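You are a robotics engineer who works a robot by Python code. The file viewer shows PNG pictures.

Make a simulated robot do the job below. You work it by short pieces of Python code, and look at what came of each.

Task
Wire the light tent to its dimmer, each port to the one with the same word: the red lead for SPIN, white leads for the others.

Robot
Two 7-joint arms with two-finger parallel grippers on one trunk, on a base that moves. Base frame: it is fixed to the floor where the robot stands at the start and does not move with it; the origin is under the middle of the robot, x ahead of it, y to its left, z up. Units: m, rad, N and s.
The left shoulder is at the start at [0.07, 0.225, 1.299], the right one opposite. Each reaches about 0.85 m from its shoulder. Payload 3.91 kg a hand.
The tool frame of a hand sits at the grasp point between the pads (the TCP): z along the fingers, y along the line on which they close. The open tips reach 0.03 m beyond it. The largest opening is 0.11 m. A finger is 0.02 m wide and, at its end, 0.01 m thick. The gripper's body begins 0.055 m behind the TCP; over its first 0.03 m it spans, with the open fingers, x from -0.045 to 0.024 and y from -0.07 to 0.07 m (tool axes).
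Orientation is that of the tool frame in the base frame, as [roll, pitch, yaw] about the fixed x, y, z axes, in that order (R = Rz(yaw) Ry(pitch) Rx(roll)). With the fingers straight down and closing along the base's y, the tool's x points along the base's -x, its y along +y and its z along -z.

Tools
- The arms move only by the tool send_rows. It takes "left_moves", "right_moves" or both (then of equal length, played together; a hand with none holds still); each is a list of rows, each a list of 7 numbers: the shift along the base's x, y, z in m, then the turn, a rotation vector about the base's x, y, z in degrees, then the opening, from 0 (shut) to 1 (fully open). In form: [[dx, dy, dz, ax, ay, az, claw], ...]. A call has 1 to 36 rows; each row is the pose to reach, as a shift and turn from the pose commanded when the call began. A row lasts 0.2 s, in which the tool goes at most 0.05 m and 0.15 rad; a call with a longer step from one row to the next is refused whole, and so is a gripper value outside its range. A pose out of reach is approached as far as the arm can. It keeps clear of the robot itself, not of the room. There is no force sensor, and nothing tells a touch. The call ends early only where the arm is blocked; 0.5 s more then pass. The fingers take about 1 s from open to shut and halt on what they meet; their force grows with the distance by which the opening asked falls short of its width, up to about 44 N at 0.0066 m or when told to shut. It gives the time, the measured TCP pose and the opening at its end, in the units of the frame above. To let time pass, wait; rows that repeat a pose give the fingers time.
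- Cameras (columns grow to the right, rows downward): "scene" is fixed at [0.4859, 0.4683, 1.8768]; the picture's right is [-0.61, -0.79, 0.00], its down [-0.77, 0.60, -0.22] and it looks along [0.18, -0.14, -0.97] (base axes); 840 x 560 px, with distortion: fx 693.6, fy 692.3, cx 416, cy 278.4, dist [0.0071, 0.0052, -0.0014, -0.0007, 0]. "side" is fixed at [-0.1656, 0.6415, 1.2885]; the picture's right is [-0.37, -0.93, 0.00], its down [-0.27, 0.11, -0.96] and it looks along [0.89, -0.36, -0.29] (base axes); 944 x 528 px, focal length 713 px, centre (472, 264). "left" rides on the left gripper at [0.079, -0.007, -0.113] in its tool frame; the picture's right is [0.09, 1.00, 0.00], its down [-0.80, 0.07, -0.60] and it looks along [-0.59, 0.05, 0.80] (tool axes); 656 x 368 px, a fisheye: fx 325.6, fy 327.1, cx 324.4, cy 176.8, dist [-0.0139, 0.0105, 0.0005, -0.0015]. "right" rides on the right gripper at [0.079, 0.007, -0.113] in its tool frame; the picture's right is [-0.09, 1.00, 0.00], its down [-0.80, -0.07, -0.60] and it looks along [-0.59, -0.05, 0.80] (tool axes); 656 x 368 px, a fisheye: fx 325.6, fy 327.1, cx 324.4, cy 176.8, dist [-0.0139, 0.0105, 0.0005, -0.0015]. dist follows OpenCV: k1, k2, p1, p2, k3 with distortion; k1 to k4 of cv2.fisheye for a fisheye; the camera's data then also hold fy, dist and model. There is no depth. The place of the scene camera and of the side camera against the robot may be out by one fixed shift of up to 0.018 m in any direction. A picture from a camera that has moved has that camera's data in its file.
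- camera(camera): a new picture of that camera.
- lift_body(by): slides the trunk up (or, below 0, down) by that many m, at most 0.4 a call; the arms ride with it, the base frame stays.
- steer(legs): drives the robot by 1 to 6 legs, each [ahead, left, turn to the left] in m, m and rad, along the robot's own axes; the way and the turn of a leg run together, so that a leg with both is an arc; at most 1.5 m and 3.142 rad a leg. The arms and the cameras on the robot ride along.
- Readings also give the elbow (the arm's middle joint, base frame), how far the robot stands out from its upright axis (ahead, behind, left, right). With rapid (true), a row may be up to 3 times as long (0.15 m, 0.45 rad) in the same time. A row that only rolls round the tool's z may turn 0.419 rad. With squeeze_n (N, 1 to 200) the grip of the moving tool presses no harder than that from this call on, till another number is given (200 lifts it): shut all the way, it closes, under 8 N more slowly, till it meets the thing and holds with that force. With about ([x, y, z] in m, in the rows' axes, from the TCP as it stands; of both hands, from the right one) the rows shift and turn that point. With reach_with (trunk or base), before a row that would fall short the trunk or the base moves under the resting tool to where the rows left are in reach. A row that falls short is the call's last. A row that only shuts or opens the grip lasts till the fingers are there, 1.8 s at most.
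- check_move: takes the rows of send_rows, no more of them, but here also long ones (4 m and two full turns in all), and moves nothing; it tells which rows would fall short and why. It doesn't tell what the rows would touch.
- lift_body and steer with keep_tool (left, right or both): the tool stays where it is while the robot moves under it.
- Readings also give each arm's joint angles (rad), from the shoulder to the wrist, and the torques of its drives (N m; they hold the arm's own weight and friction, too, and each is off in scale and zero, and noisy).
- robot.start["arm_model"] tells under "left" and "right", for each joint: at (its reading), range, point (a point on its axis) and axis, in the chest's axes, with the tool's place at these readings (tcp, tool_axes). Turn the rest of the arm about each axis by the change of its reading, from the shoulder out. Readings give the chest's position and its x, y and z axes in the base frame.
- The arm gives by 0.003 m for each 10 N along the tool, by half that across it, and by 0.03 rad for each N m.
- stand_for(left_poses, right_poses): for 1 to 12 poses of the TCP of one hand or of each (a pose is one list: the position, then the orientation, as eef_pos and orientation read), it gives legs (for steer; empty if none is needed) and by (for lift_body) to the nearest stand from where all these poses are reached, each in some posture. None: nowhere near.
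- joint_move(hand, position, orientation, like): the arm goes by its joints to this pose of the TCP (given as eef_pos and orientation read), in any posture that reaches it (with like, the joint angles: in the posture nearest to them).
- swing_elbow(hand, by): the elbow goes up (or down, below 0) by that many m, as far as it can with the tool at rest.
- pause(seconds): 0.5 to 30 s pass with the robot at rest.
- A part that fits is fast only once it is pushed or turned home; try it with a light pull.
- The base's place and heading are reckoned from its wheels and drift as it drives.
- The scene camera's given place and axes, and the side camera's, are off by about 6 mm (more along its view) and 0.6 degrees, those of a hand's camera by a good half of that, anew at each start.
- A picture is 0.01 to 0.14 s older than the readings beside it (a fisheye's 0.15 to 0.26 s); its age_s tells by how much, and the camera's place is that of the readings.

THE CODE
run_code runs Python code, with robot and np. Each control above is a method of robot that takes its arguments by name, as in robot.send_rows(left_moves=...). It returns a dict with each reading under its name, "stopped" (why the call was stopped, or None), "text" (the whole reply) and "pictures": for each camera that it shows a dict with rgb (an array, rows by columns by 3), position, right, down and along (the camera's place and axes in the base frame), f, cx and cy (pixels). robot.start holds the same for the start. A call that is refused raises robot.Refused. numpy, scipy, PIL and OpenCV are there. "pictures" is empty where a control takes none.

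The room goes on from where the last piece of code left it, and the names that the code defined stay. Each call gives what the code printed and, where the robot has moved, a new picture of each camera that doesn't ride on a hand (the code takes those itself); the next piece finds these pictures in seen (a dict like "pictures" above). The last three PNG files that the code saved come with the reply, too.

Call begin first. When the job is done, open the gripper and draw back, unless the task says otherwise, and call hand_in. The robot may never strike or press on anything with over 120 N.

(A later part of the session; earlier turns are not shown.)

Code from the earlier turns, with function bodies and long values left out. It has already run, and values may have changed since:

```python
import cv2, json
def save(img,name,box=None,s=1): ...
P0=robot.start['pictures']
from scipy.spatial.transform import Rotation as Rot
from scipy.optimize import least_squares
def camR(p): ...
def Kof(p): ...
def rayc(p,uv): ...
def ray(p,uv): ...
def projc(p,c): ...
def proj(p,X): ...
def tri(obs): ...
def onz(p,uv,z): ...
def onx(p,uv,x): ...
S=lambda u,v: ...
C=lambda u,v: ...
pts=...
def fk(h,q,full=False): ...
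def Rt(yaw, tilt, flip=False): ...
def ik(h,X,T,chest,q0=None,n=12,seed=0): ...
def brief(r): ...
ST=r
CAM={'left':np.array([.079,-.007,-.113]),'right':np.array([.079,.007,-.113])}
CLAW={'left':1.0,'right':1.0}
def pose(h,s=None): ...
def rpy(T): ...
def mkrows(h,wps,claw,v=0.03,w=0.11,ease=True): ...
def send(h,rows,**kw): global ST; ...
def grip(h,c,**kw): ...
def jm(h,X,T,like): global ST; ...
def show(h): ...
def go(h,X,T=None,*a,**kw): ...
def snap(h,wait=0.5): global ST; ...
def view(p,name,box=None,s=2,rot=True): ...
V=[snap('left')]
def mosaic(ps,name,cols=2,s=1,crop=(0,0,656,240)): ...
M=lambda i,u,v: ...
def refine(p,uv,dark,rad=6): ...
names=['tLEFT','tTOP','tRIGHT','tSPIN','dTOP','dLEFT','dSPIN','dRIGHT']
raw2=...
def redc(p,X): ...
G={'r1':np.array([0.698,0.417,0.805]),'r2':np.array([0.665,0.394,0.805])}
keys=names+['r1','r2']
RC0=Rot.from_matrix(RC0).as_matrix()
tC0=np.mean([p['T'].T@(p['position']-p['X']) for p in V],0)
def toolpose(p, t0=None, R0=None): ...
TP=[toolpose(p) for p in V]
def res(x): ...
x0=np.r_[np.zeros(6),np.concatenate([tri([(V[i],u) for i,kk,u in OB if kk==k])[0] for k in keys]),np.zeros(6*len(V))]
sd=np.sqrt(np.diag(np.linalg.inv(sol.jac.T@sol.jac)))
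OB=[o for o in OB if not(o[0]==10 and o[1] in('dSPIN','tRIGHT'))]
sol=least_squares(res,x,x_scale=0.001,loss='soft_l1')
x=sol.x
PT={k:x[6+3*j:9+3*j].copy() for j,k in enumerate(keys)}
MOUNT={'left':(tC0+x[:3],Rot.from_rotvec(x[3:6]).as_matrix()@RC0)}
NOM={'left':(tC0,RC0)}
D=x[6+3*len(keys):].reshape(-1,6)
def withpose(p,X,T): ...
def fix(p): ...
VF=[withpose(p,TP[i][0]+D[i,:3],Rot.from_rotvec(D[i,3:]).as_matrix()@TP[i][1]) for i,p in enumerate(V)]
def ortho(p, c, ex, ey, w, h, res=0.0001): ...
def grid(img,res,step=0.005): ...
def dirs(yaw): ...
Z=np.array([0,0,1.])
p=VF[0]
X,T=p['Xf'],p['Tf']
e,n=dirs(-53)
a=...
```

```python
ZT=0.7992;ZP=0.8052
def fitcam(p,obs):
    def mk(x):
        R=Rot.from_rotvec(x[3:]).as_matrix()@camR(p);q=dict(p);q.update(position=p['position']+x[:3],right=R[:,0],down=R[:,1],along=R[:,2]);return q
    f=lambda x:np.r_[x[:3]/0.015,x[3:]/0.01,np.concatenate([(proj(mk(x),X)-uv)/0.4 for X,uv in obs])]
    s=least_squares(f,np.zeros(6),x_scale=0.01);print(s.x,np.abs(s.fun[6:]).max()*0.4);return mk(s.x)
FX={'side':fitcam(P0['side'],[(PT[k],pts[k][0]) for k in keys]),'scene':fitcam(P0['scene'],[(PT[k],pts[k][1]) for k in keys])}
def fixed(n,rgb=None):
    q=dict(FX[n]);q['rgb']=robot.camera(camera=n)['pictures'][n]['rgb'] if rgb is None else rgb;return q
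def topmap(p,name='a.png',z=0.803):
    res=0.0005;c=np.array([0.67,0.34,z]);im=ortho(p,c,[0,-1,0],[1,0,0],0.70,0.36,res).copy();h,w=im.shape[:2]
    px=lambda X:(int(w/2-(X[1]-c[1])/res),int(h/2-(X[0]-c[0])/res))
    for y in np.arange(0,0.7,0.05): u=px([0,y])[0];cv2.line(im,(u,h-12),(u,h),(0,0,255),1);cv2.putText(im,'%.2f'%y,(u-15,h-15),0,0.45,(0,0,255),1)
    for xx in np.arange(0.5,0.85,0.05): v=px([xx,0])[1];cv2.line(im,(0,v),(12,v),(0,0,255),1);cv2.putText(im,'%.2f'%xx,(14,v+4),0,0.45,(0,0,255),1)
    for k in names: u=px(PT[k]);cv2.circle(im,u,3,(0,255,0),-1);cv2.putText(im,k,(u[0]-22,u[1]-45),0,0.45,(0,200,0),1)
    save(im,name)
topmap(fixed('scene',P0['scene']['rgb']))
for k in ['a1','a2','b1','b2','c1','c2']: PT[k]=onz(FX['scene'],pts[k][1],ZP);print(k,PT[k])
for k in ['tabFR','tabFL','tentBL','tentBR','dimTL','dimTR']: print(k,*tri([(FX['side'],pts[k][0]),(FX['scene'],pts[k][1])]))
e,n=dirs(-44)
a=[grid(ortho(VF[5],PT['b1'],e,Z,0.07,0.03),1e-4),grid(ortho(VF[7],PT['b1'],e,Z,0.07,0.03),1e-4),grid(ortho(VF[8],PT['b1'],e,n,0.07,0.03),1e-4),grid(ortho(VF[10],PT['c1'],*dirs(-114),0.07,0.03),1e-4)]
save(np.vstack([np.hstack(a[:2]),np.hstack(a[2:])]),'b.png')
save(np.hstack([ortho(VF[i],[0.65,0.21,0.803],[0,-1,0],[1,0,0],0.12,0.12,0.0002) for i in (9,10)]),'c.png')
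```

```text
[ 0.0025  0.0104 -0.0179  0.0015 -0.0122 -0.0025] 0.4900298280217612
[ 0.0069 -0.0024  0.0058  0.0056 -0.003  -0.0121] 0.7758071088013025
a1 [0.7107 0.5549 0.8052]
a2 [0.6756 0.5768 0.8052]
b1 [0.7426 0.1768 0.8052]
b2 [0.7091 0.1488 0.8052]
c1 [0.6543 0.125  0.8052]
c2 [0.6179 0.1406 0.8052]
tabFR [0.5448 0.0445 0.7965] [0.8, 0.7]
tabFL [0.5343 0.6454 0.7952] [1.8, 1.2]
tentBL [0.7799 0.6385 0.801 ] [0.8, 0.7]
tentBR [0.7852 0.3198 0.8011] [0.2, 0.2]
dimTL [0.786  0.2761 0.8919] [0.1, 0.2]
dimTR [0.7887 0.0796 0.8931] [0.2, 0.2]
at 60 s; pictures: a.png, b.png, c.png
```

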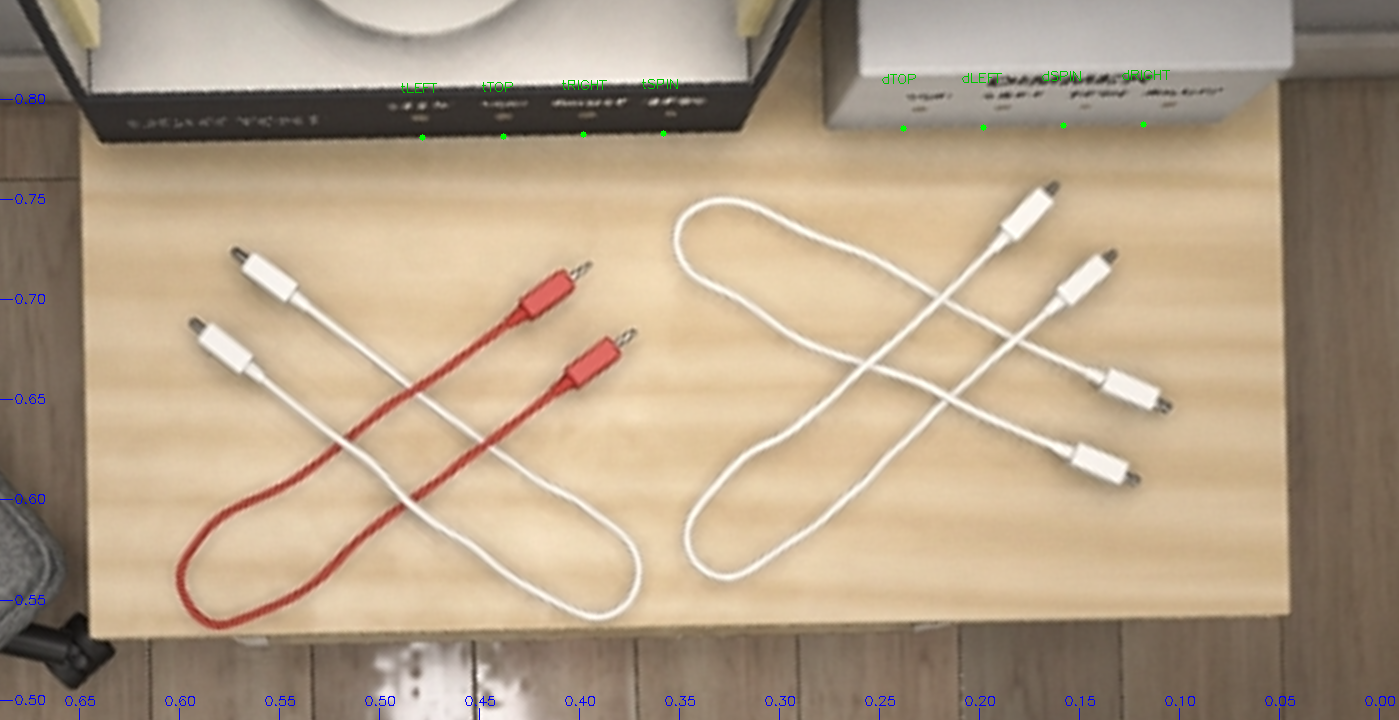

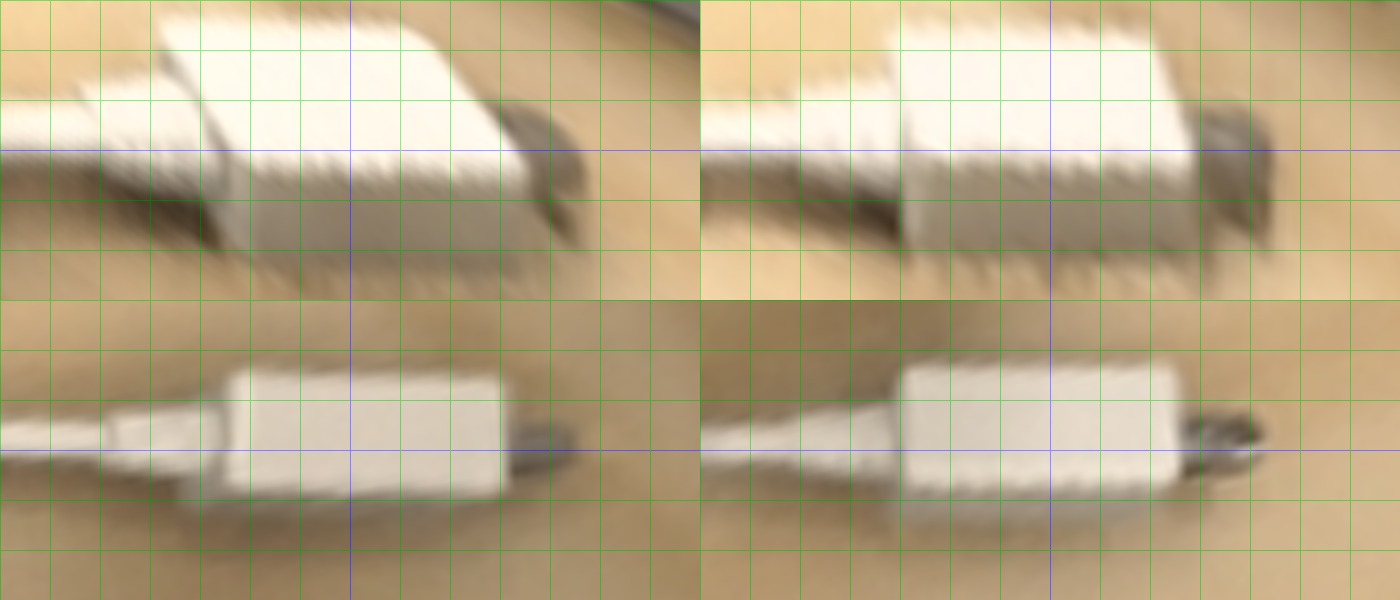

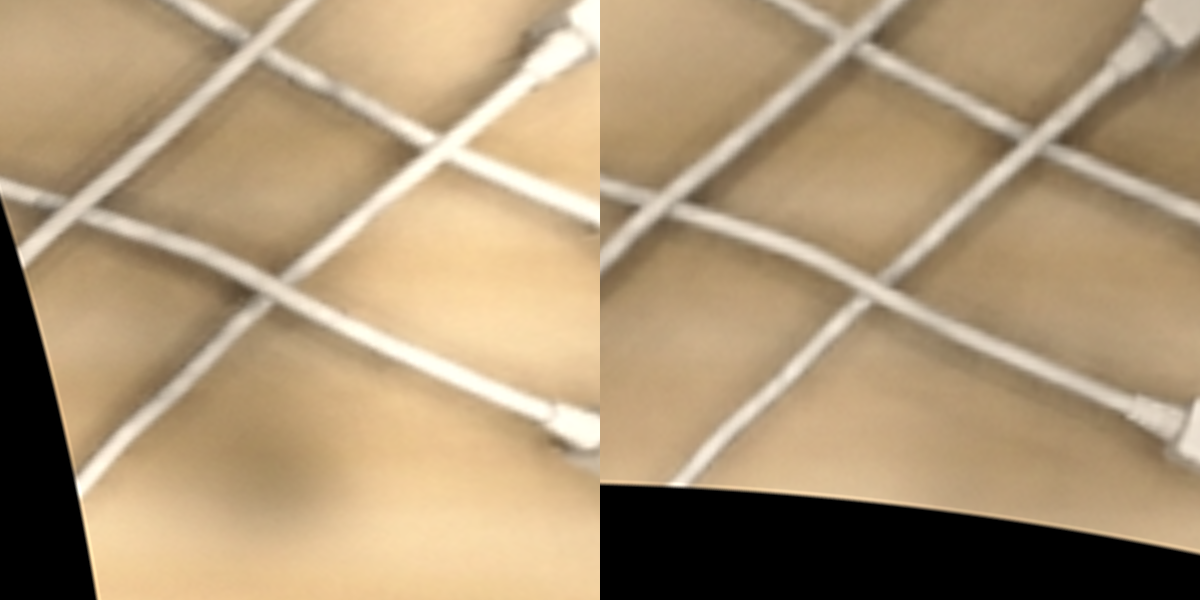

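```python
from scipy.ndimage import map_coordinates, gaussian_filter
from scipy.optimize import minimize
from scipy.spatial import ConvexHull
TILT=28;TIP=0.0295
BOX=np.array([[a*.014,b*.006,c*.006] for a in(-1,1) for b in(-1,1) for c in(-1,1)])
def Rp(yaw,pitch=0,roll=0): return Rot.from_euler('xyz',[roll,-pitch,yaw],degrees=True).as_matrix()
def seg(p,red):
    im=p['rgb'].astype(float)
    s=(im[...,0]-im[...,1])/(im[...,0]+10) if red else -(im[...,0]-im[...,2])/(im[...,0]+10)
    return np.clip((s-0.2)/0.4,0,1) if red else np.clip((s+0.33)/0.2,0,1)
def hullscore(p,sg,c,R,d=1.0):
    uv=proj(p,c+(BOX*[0.985,0.97,0.97])@R.T);h=uv[ConvexHull(uv).vertices];A=h;B=np.roll(h,-1,0);sc=0
    t=(np.arange(12)+.5)/12;L=np.linalg.norm(B-A,axis=1);n=np.c_[(B-A)[:,1],-(B-A)[:,0]]/L[:,None]
    P=A[:,None]+(B-A)[:,None]*t[None,:,None]
    f=lambda Q:map_coordinates(sg,[Q[...,1],Q[...,0]],order=1,mode='nearest')
    return ((f(P-d*n[:,None])-f(P+d*n[:,None])).mean(1)*L).sum()/L.sum()
def fitplug(p,c0,yaw0,red,rng=0.005,z=None):
    z=ZP if z is None else z
    sg=seg(p,red);sb=gaussian_filter(sg,1.5);s1=gaussian_filter(sg,0.6)
    F=lambda x,s,d:-hullscore(p,s,np.array([c0[0]+x[0]*1e-3,c0[1]+x[1]*1e-3,z]),Rp(yaw0+x[2]*3),d)
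    g=np.arange(-rng*1e3,rng*1e3+.1,2.5)
    x=min([(a,b,c) for a in g for b in g for c in(-3,0,3)],key=lambda x:F(x,sb,2.5))
    for s,d in((sb,2),(s1,1)):
        r=minimize(F,x,args=(s,d),method='Nelder-Mead',options=dict(initial_simplex=np.array(x)+np.r_[np.zeros((1,3)),np.eye(3)*.8],xatol=.02,fatol=1e-4));x=r.x
    return np.array([c0[0]+x[0]*1e-3,c0[1]+x[1]*1e-3,z]),yaw0+x[2]*3,-r.fun
def overlay(p,c,R,red,half=(70,55),s=5,marks=(),ctr=None):
    uv=proj(p,c if ctr is None else ctr);a=np.round(uv).astype(int)-half
    im=cv2.copyMakeBorder(p['rgb'],300,300,300,300,cv2.BORDER_CONSTANT)[a[1]+300:a[1]+300+2*half[1],a[0]+300:a[0]+300+2*half[0]]
    im=cv2.resize(im,None,fx=s,fy=s,interpolation=cv2.INTER_CUBIC);o=im.copy()
    px=lambda X:tuple(int(round(v)) for v in ((proj(p,X)-a+.5)*s-.5))
    if R is not None:
        W=c+BOX@R.T
        for i in range(8):
            for j in range(i):
                if bin(i^j).count('1')==1: cv2.line(o,px(W[i]),px(W[j]),(0,200,255),1)
        L,r=(0.0282,0.00175) if red else (0.0235,0.00275)
        ring=[c+R@np.array([L,r*np.cos(t),r*np.sin(t)]) for t in np.linspace(0,2*np.pi,17)]
        for u,v in zip(ring,ring[1:]): cv2.line(o,px(u),px(v),(0,255,0),1)
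        cv2.drawMarker(o,px(c+R@np.array([-0.024,0,0])),(0,255,0),cv2.MARKER_CROSS,8)
    for m in marks: cv2.drawMarker(o,px(m),(255,0,255),cv2.MARKER_CROSS,10)
    return cv2.addWeighted(o,0.7,im,0.3,0)
def gpose(c,yaw,tilt=TILT,up=0.0007):
    T=Rt(yaw,tilt);return np.array(c)+[0,0,up]-T[:,2]*TIP,T
def hover(c,yaw,red,tilt=TILT,h=0.035,claw=0.28,rng=0.005):
    X,T=gpose(c,yaw,tilt);x0,t0=pose('left');zt=max(0.89,X[2]+h)
    go('left',[X[0],X[1],zt],T,claw=claw,via=[([x0[0],x0[1],zt],t0)] if x0[2]<zt-0.005 else ())
    go('left',X+[0,0,h],T,v=0.02)
    p=fix(snap('left'));c,yaw,sc=fitplug(p,c,yaw,red,rng);print('plug',c,round(yaw,1),'score',round(sc,2))
    save(overlay(p,c,Rp(yaw),red,half=(90,60),s=4),'a.png');return c,yaw,p
c,yaw,p=hover(PT['r1'],-54,True);show('left')
```

```text
plug [0.7018 0.4149 0.8052] -53.5 score 0.52
left [0.6912 0.4278 0.8672] [-179.91   27.96  125.65] w 0.0312 q [ 1.41  0.97 -2.08  1.52 -0.47  0.13  1.19] elbow [0.4132, 0.6327, 1.2774]
at 64 s; pictures: scene, side, a.png
```

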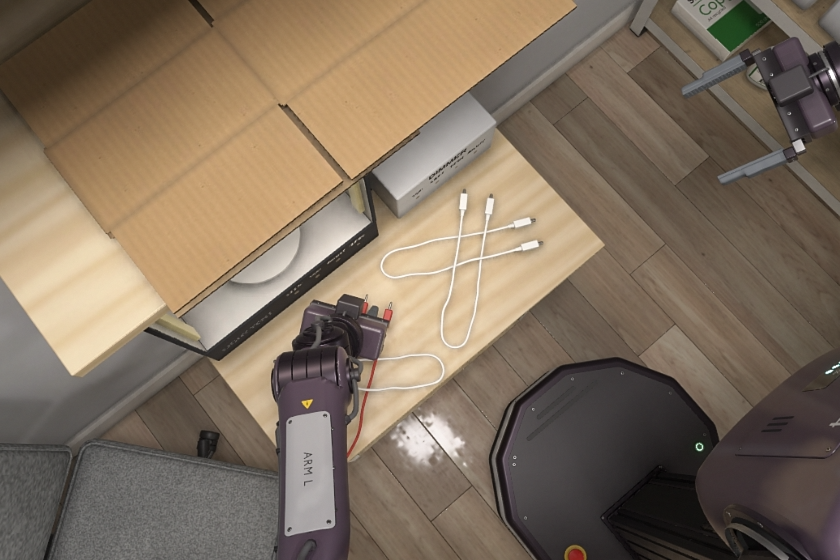

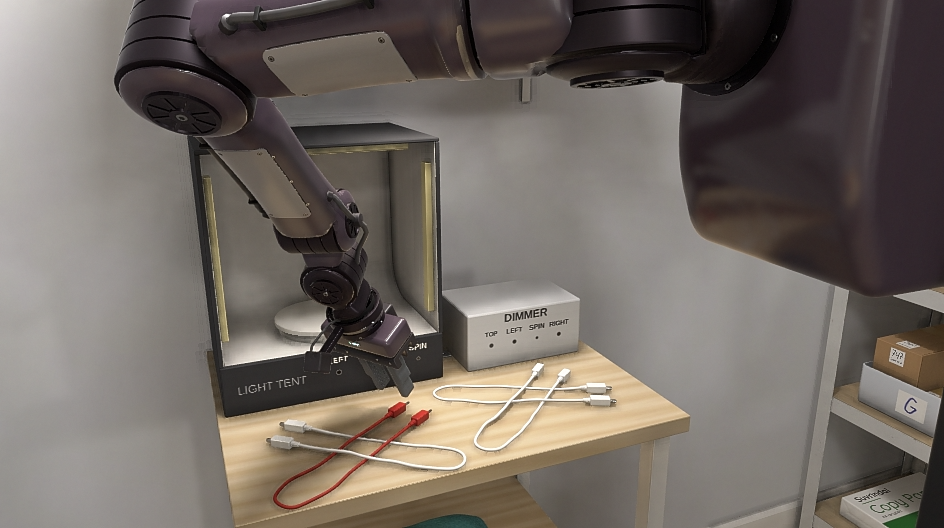

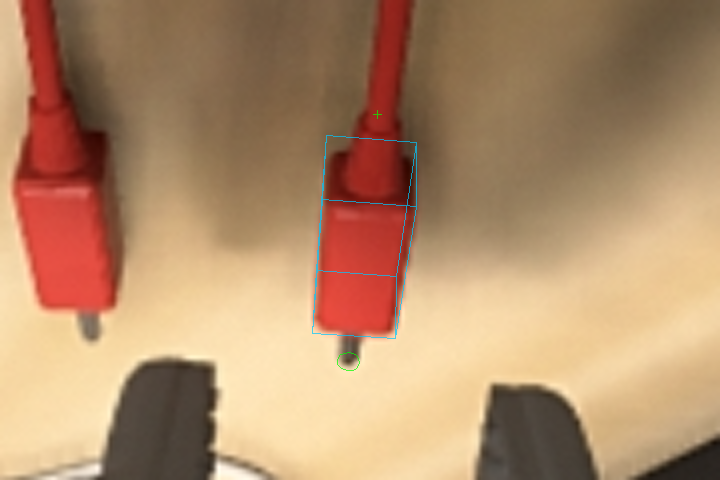

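```python
U8=np.array([[a,b,c] for a in(-1,1) for b in(-1,1) for c in(-1,1)])*0.5
def fitdim(k,yaw,idx,red):
    global BOX
    old=BOX;S_=[gaussian_filter(seg(VF[i],red),0.6) for i in idx]
    def F(x):
        global BOX
        BOX=U8*x[4:7]*1e-3/[0.985,0.97,0.97]
        return -np.mean([hullscore(VF[i],s,PT[k]+x[:3]*1e-3,Rp(yaw+x[3]*3),1) for i,s in zip(idx,S_)])
    x=np.array([0,0,0,0,27.5,11,11.])
    for _ in range(3): x=minimize(F,x,method='Nelder-Mead',options=dict(initial_simplex=x+np.r_[np.zeros((1,7)),np.eye(7)*.8],xatol=.02,fatol=1e-4)).x
    print(k,PT[k]+x[:3]*1e-3,round(yaw+x[3]*3,1),x[4:],F(x));BOX=old
fitdim('r1',-54,[0,1,2,3,4,11,12,13,14,15],True)
fitdim('r2',-54,[2,3,5,10,11,12],True)
fitdim('b1',-44,[2,4,5,6,7,8,9,10,15],False)
fitdim('b2',-44,[5,6,7,8,9,10],False)
fitdim('a1',52,[0,1,3,12,13,14],False)
```

```text
r1 [0.7022 0.4158 0.8053] -54.3 [26.5908 10.6289 10.4327] -0.6129261437782271
r2 [0.6683 0.3932 0.8057] -52.9 [26.6531 11.3423  9.7925] -0.5917557589273899
b1 [0.7418 0.1782 0.8066] -44.5 [27.0046 10.7262  9.6014] -0.44085097830502207
b2 [0.7092 0.1502 0.8065] -49.6 [26.2885 11.3672 10.0299] -0.4458819711017284
a1 [0.7103 0.5531 0.8054] 52.6 [26.5214 11.0242 10.7085] -0.45419829940929796
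at 64 s; pictures: none, as the robot has not moved
```

```python
BOX=U8*[0.0272,0.0112,0.0108];ZP=0.8055;ZT=0.80
c,yaw,sc=fitplug(p,c,yaw,True);print(c,yaw,sc)
def obs_pose(cam,yaw,tilt):
    T=Rt(yaw,tilt);return np.array(cam)-T@CAM['right'],T
X,T=obs_pose([0.62,0.13,0.93],66,52)
go('right',[0.6,0.05,0.98],T);go('right',X,T);show('right')
X,T=gpose(c,yaw,up=0.004);go('left',X,T,v=0.01);show('left');print(X)
pl=fix(snap('left'));pr=snap('right',0)
c2,y2,sc=fitplug(pl,c,yaw,True,0.0025);print(c2,y2,sc,pl['Xf'])
save(overlay(pl,c2,Rp(y2),True,half=(90,60),s=4),'a.png');view(pr,'b.png',(0,0,656,250))
```

```text
[0.7024 0.4144 0.8055] -54.67423479286865 0.5560511138391561
right [0.6828 0.2528 0.9219] [ 179.98   51.97 -113.85] w 0.1098 q [ 0.9   0.49 -1.43  1.53 -0.43 -0.18  0.99] elbow [0.4508, -0.1774, 1.1504]
left [0.6944 0.4261 0.8351] [-179.79   27.96  125.65] w 0.0312 q [ 1.35  0.91 -2.11  1.44 -0.39  0.14  1.19] elbow [0.4234, 0.6232, 1.2629]
[0.6944 0.4257 0.8355]
[0.7016 0.4165 0.8055] -54.74792421275675 0.5605289787929512 [0.6945 0.4262 0.8346]
at 70 s; pictures: scene, side, a.png, b.png
```

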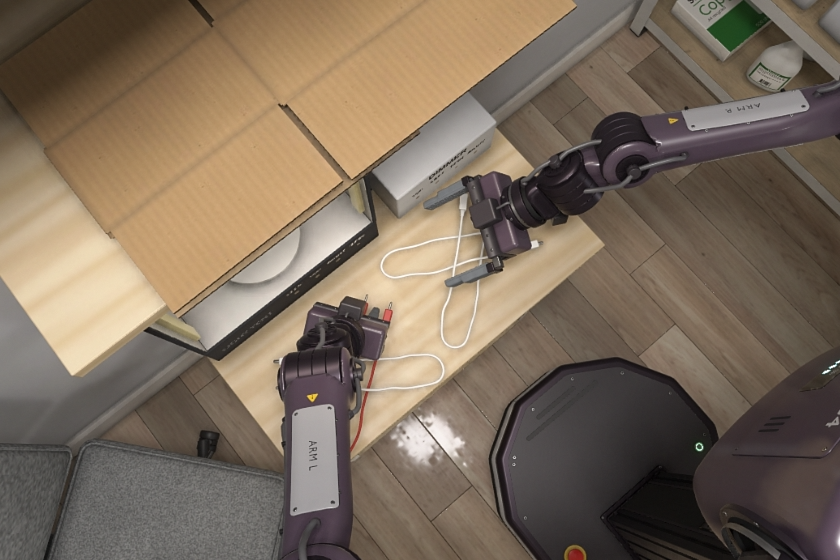

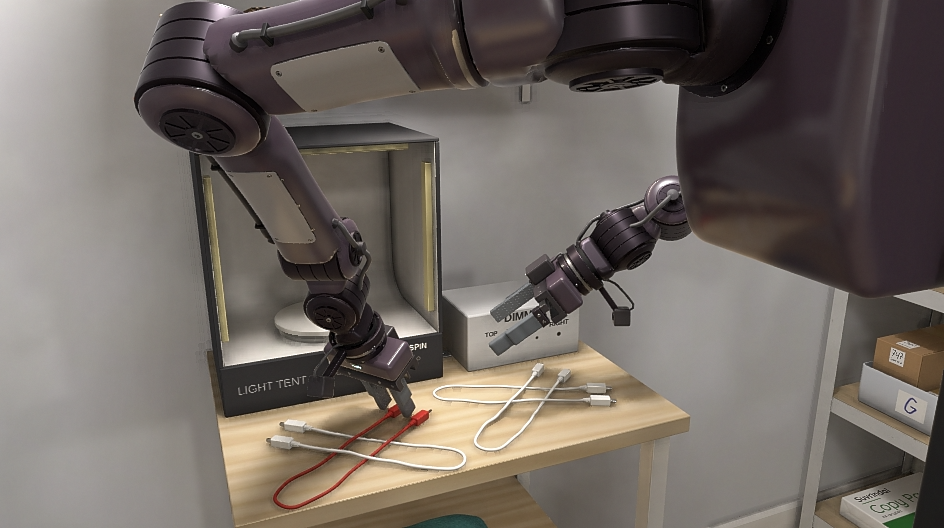

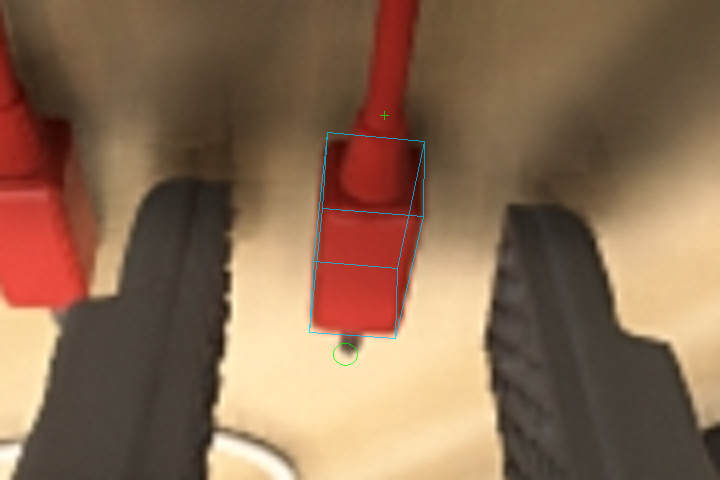

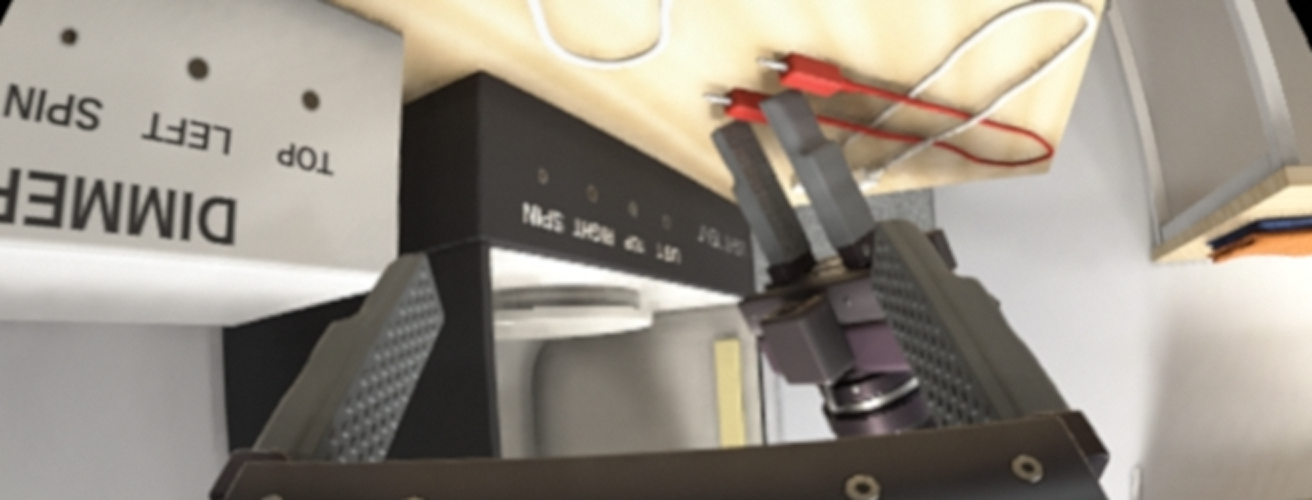

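```python
def nudge(h,d,rv=(0,0,0),n=None,claw=None,step=0.004,**kw):
    d=np.array(d,float);rv=np.array(rv,float);claw=CLAW[h] if claw is None else claw
    n=n or max(1,int(np.ceil(max(np.linalg.norm(d)/step,np.linalg.norm(rv)/3))))
    return send(h,[[*map(float,d*i/n),*map(float,rv*i/n),float(claw)] for i in range(1,n+1)],**kw)
nudge('left',[0,0,-0.0025])
grip('left',0.0,squeeze_n=30);show('left')
p1=fix(snap('left'))
nudge('left',[0,0,0.03],step=0.008);p2=fix(snap('left'));show('left');pr=snap('right',0)
def held(p,tilt=TILT,up=0.001,along=0.0,pitch=0):
    X,T=p['Xf'],p['Tf'];R=T@Rt(0,tilt).T@Rp(0,pitch)
    return X+T[:,2]*TIP+R@np.array([along,0,-up]),R
save(np.hstack([overlay(q,*held(q),True,half=(70,55),s=5) for q in(p1,p2)]),'a.png');view(pr,'b.png',(280,0,480,130),5)
```

```text
left [0.6934 0.425  0.8331] [179.62  27.9  125.48] w 0.0109 q [ 1.34  0.91 -2.11  1.44 -0.39  0.13  1.19] elbow [0.4259, 0.6194, 1.26]
left [0.6934 0.4254 0.8634] [179.74  27.79 125.48] w 0.0109 q [ 1.4   0.96 -2.09  1.52 -0.46  0.11  1.2 ] elbow [0.4183, 0.631, 1.2723]
at 75 s; pictures: scene, side, a.png, b.png
```

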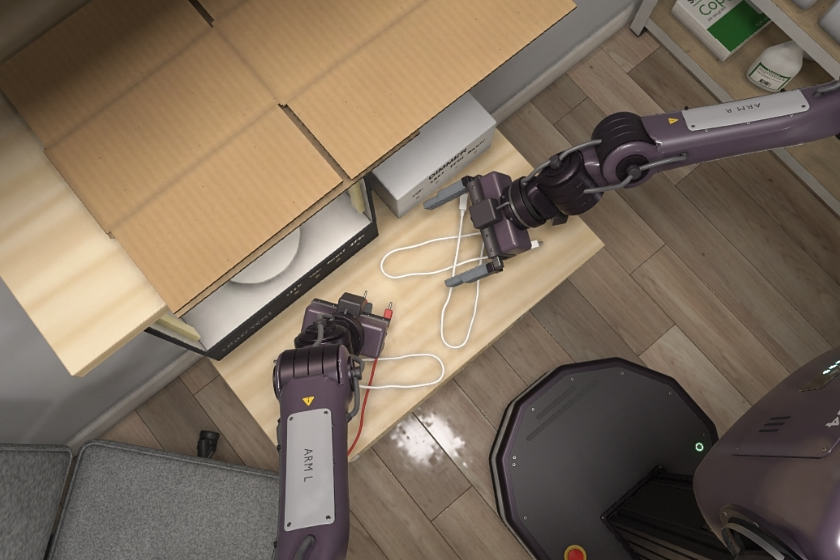

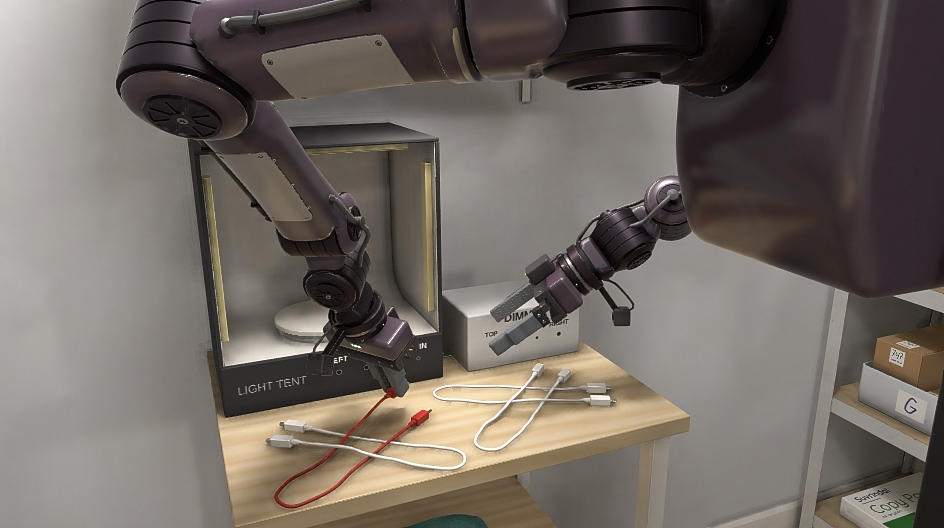

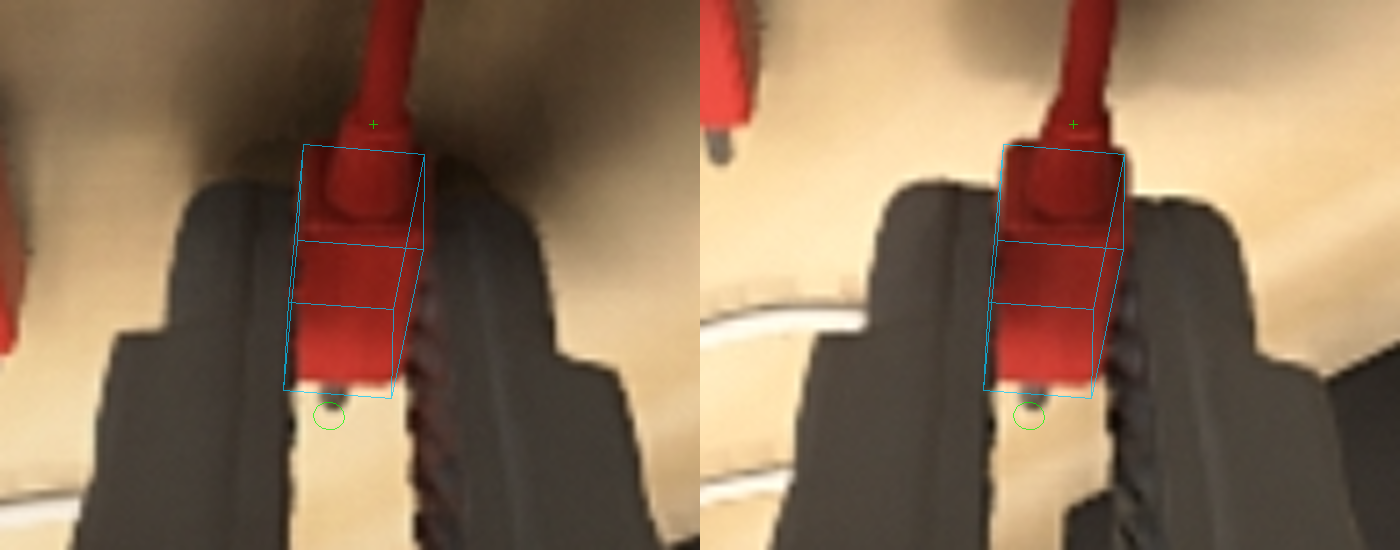

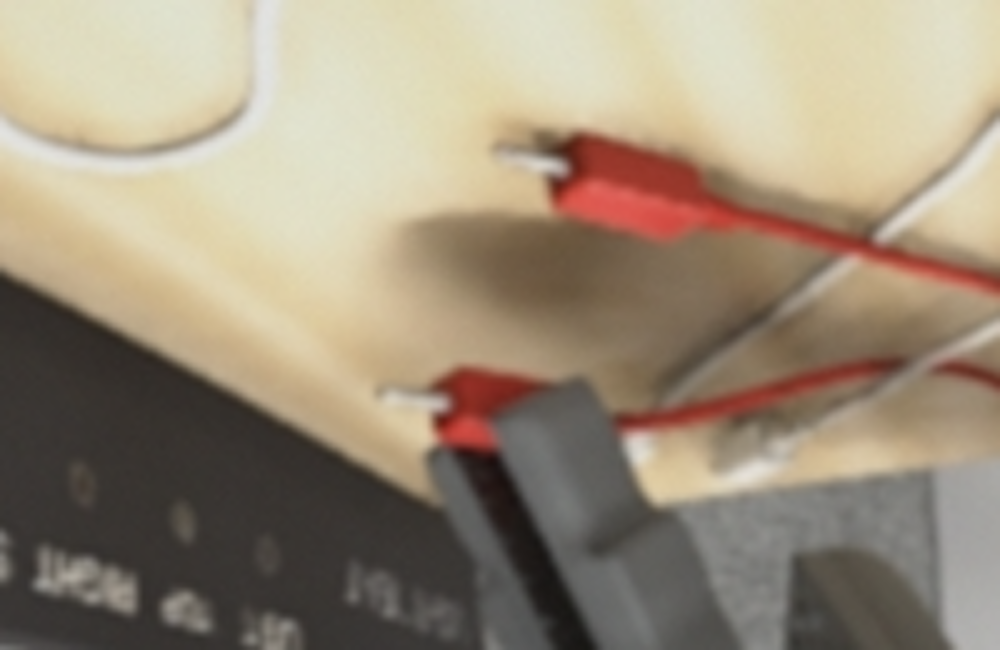

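```python
def carry(c,yaw,tilt=TILT,v=0.015,w=0.07,via=()):
    X,T=gpose(c,yaw,tilt,up=0.001);return go('left',X,T,v=v,w=w,via=[gpose(a,b,tilt,up=0.001) for a,b in via])
def release(up=0.055,claw=0.24):
    grip('left',claw);nudge('left',[0,0,up],step=0.012)
carry([0.738,0.502,ZP+0.02],-20);carry([0.738,0.502,ZP+0.001],-20,v=0.006);release()
c,yaw,p=hover(PT['r2'],-53,True);show('left')
```

```text
SHORT left [-0.0015  0.004   0.0004] 0.002 
plug [0.6688 0.3939 0.8055] -53.2 score 0.55
left [0.6597 0.4036 0.8677] [-179.98   28.13  127.02] w 0.0311 q [ 1.36  1.03 -2.04  1.67 -0.46 -0.01  1.22] elbow [0.3976, 0.6412, 1.2731]
at 84 s; pictures: scene, side, a.png
```

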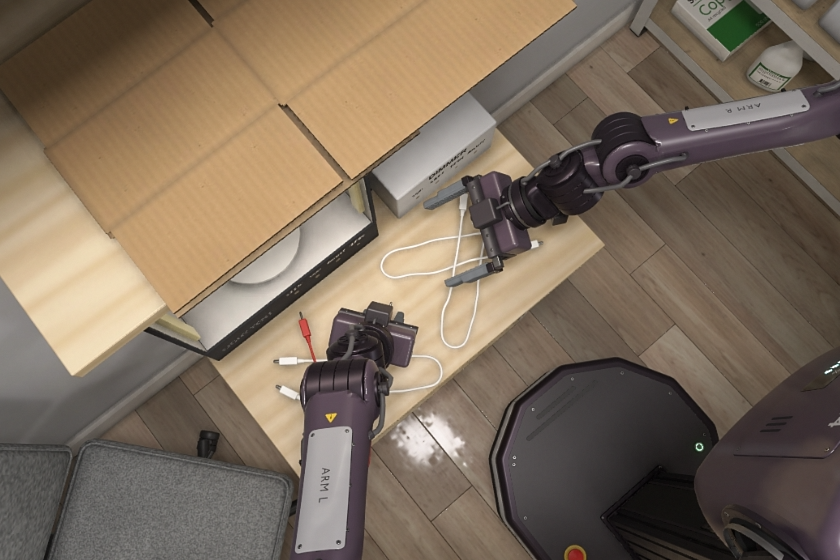

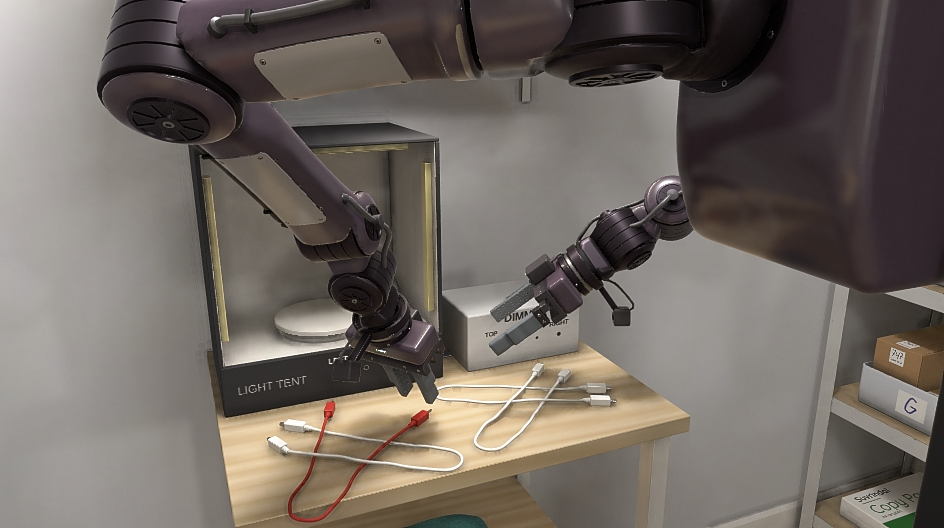

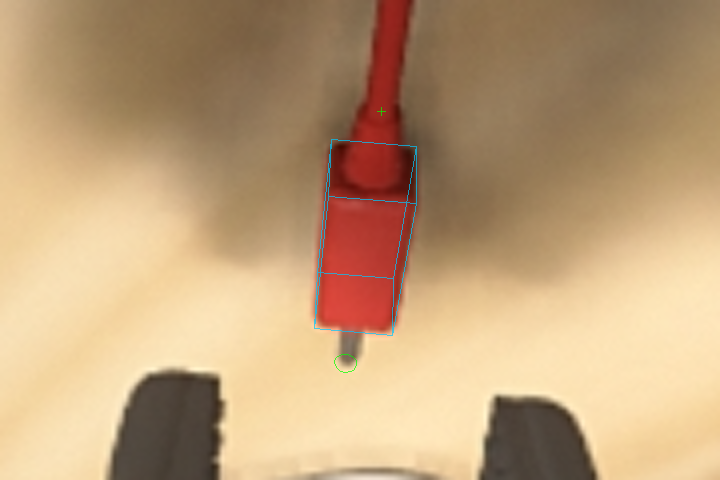

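```python
def grasp(c,yaw,red,tilt=TILT,sq=30,along=0.0):
    e,n=dirs(yaw)
    X,T=gpose(c+e*along,yaw,tilt,up=0.005);go('left',X,T,v=0.01)
    p=fix(snap('left'));c2,y2,sc=fitplug(p,c,yaw,red,0.0025)
    X2,T2=gpose(c2+e*along,y2,tilt,up=0.001);d=X2-p['Xf']
    cz=(c2+c)/2
    print('pre-grasp: plug',c2,round(y2,1),'score',round(sc,2),'step',d)
    if np.linalg.norm(d[:2])>0.005 or abs(y2-yaw)>8 or sc<0.2:
        save(overlay(p,c2,Rp(y2),red),'a.png');raise Exception('check the plug fit')
    nudge('left',d)
    grip('left',0.0,squeeze_n=sq);p1=fix(snap('left'));print('width',ST['left_gripper_width'],'tool',p1['Xf'])
    return p1
p1=grasp(c,yaw,True)
nudge('left',[0,0,0.015],step=0.008)
carry([0.715,0.463,ZP+0.015],-28);carry([0.715,0.463,ZP+0.001],-28,v=0.006);release()
go('right',*obs_pose([0.6,-0.17,0.98],66,52))
go('left',[0.6,0.36,0.93],Rt(-44,28))
topmap(fixed('scene'));p=fix(snap('left'));view(p,'b.png',(0,0,656,230))
```

```text
pre-grasp: plug [0.6683 0.3939 0.8055] -52.3 score 0.53 step [-0.0014 -0.0014 -0.0046]
width 0.0109 tool [0.6607 0.4042 0.8317]
SHORT right [-0.0009 -0.0014  0.0026] 0.002
at 101 s; pictures: scene, side, a.png, b.png
```

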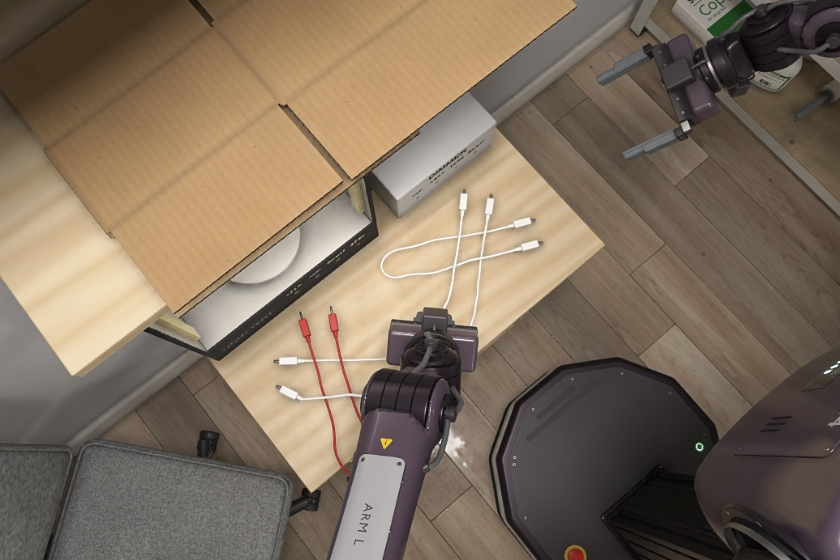

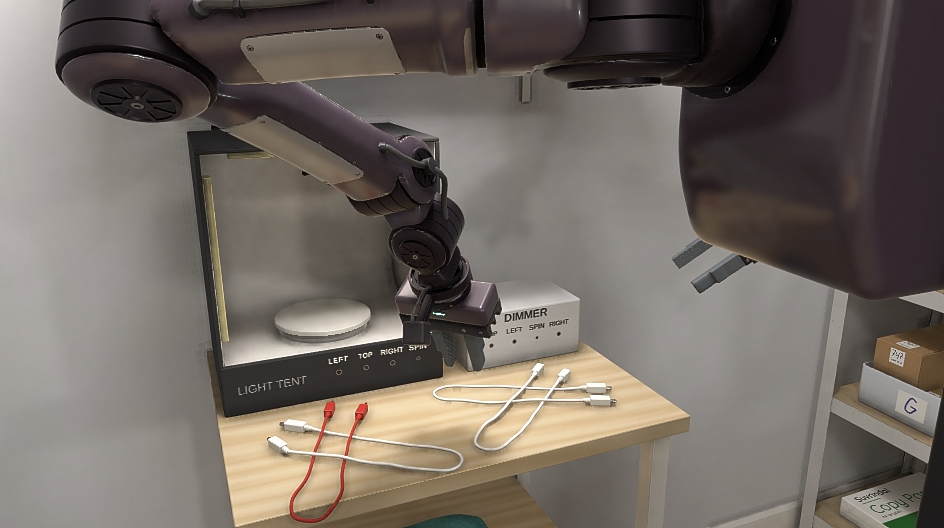

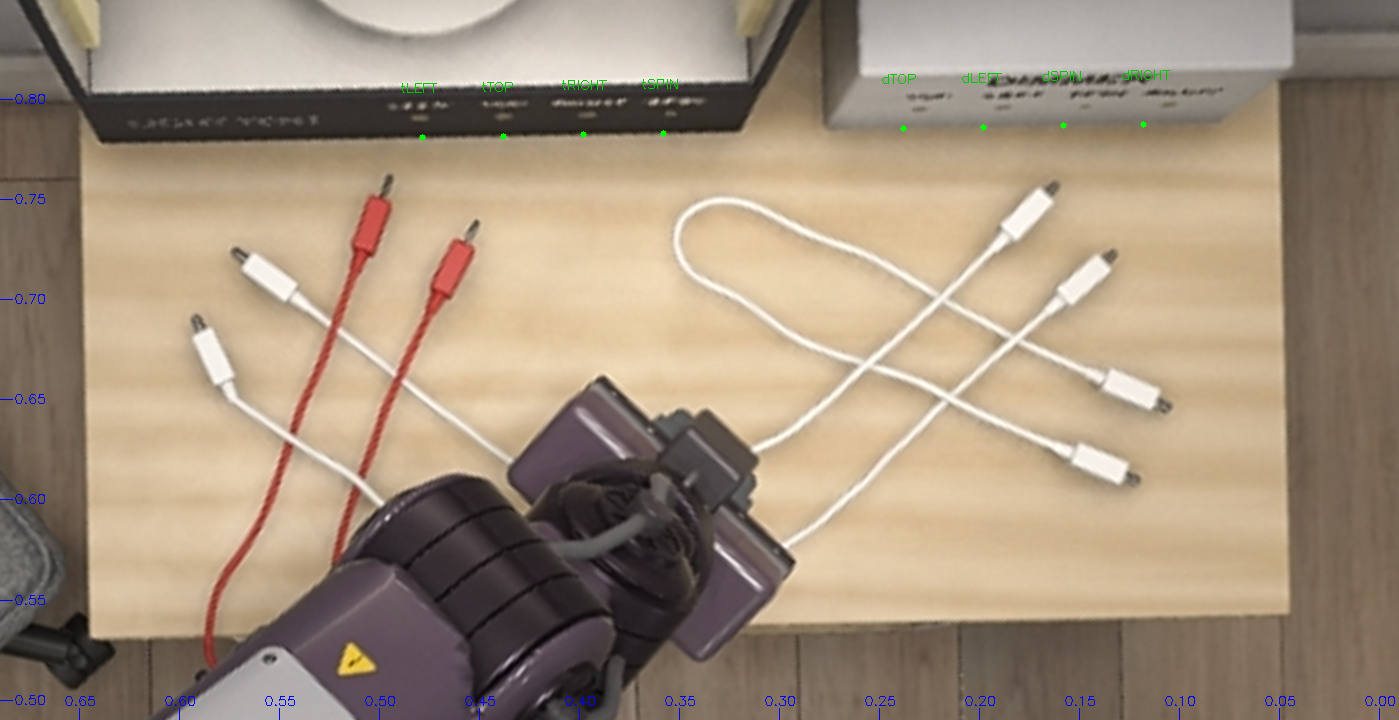

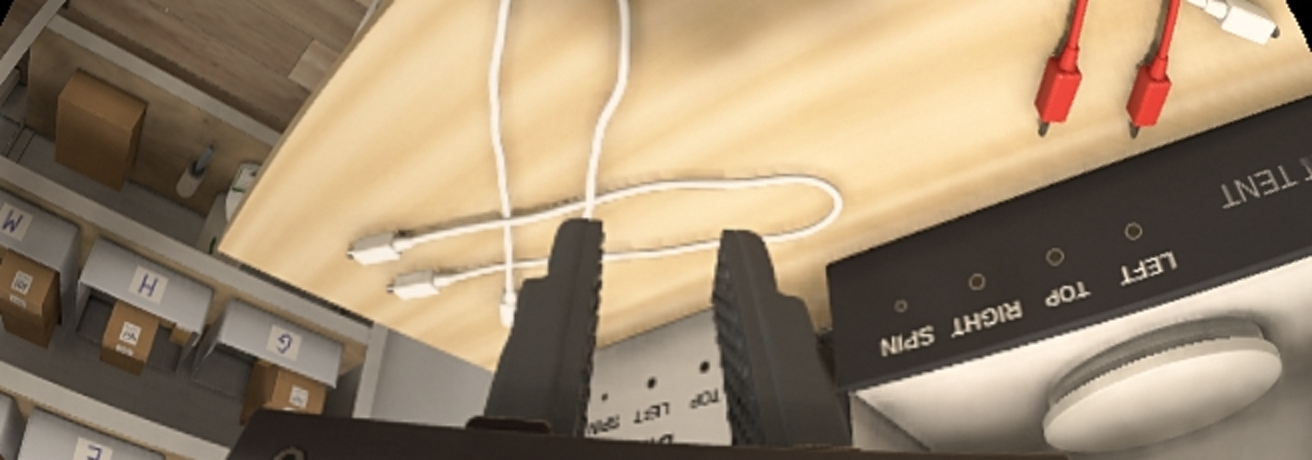

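```python
c,yaw,p=hover(np.array([0.7418,0.1782,ZP]),-44.5,False,claw=0.26);show('left')
view(p,'b.png',(0,0,656,230))
```

```text
SHORT left [-0.0015  0.0027 -0.0001] 0.005 
plug [0.7431 0.1777 0.8055] -46.0 score 0.41
left [0.7341 0.1868 0.8669] [-179.68   28.07  135.62] w 0.0287 q [ 1.3   0.39 -1.89  1.34 -0.6  -0.21  1.65] elbow [0.505, 0.4941, 1.232]
at 104 s; pictures: scene, side, a.png, b.png
```

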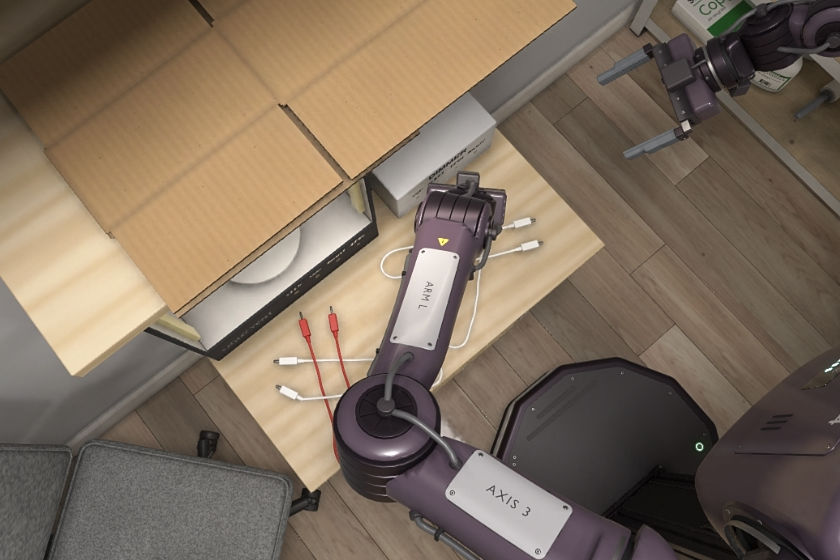

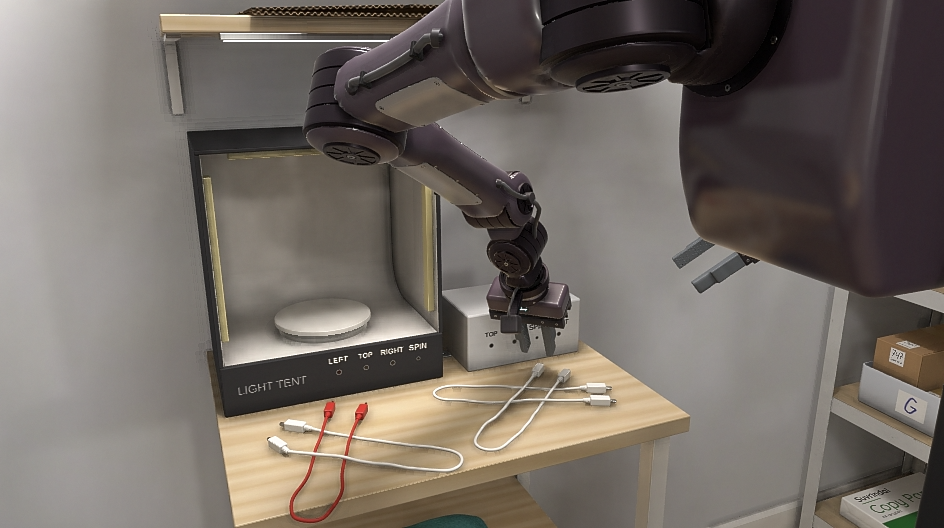

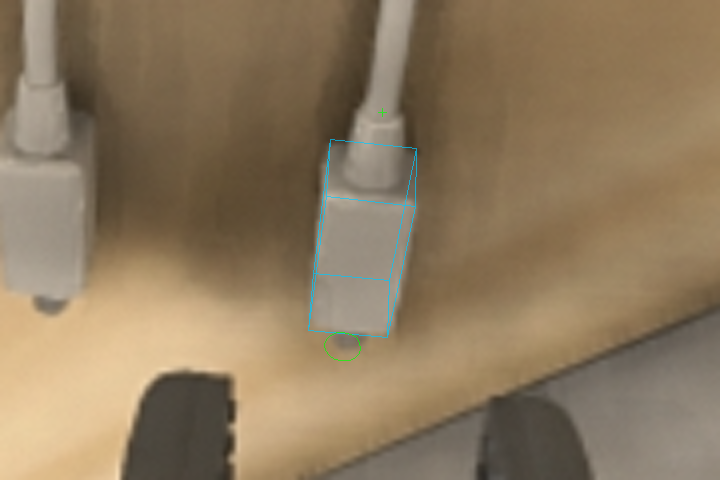

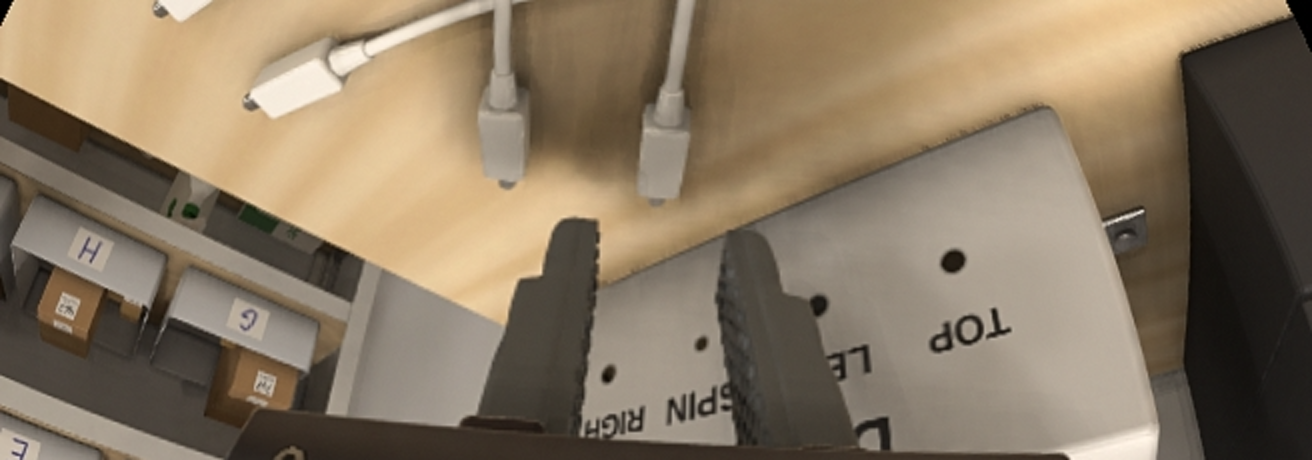

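```python
FY=np.degrees(np.arctan2(PT['dRIGHT'][0]-PT['tLEFT'][0],PT['tLEFT'][1]-PT['dRIGHT'][1]));NE,NN=dirs(FY);print(FY)
pg=grasp(c,yaw,False)
nudge('left',[0,0,0.02],step=0.008)
carry(PT['tTOP']-NE*0.0385+[0,0,0.03],FY,via=[([0.735,0.22,0.87],-35),([0.735,0.33,0.89],-10)])
carry(PT['tTOP']-NE*0.0385,FY,v=0.01);show('left')
X,T=obs_pose([0.70,0.438-0.27,0.895],84,60)
go('right',X+[-0.03,-0.15,0.03],T,claw=0.0);go('right',X,T,v=0.02);show('right')
pl=fix(snap('left'));pr=snap('right',0)
save(np.hstack([overlay(pg,*held(pg),False,half=(70,55),s=5),overlay(pl,*held(pl),False,half=(70,55),s=5,marks=[PT['tTOP']])]),'a.png');view(pr,'b.png',(0,0,656,250))
```

```text
1.0652225227466734
pre-grasp: plug [0.7431 0.1782 0.8055] -43.9 score 0.31 step [-0.0013 -0.0007 -0.0041]
width 0.0108 tool [0.7314 0.1865 0.8327]
left [0.7295 0.4384 0.8636] [-179.68   27.79 -178.65] w 0.0108 q [ 1.26  0.9  -1.86  1.55 -0.6  -0.45  2.09] elbow [0.4237, 0.6154, 1.2494]
right [0.7211 0.3049 0.9064] [-179.91   60.33  -96.14] w 0.0 q [ 0.98  0.21 -1.45  0.99 -0.52  0.34  0.72] elbow [0.4791, -0.0961, 1.1522]
at 121 s; pictures: scene, side, a.png, b.png
```

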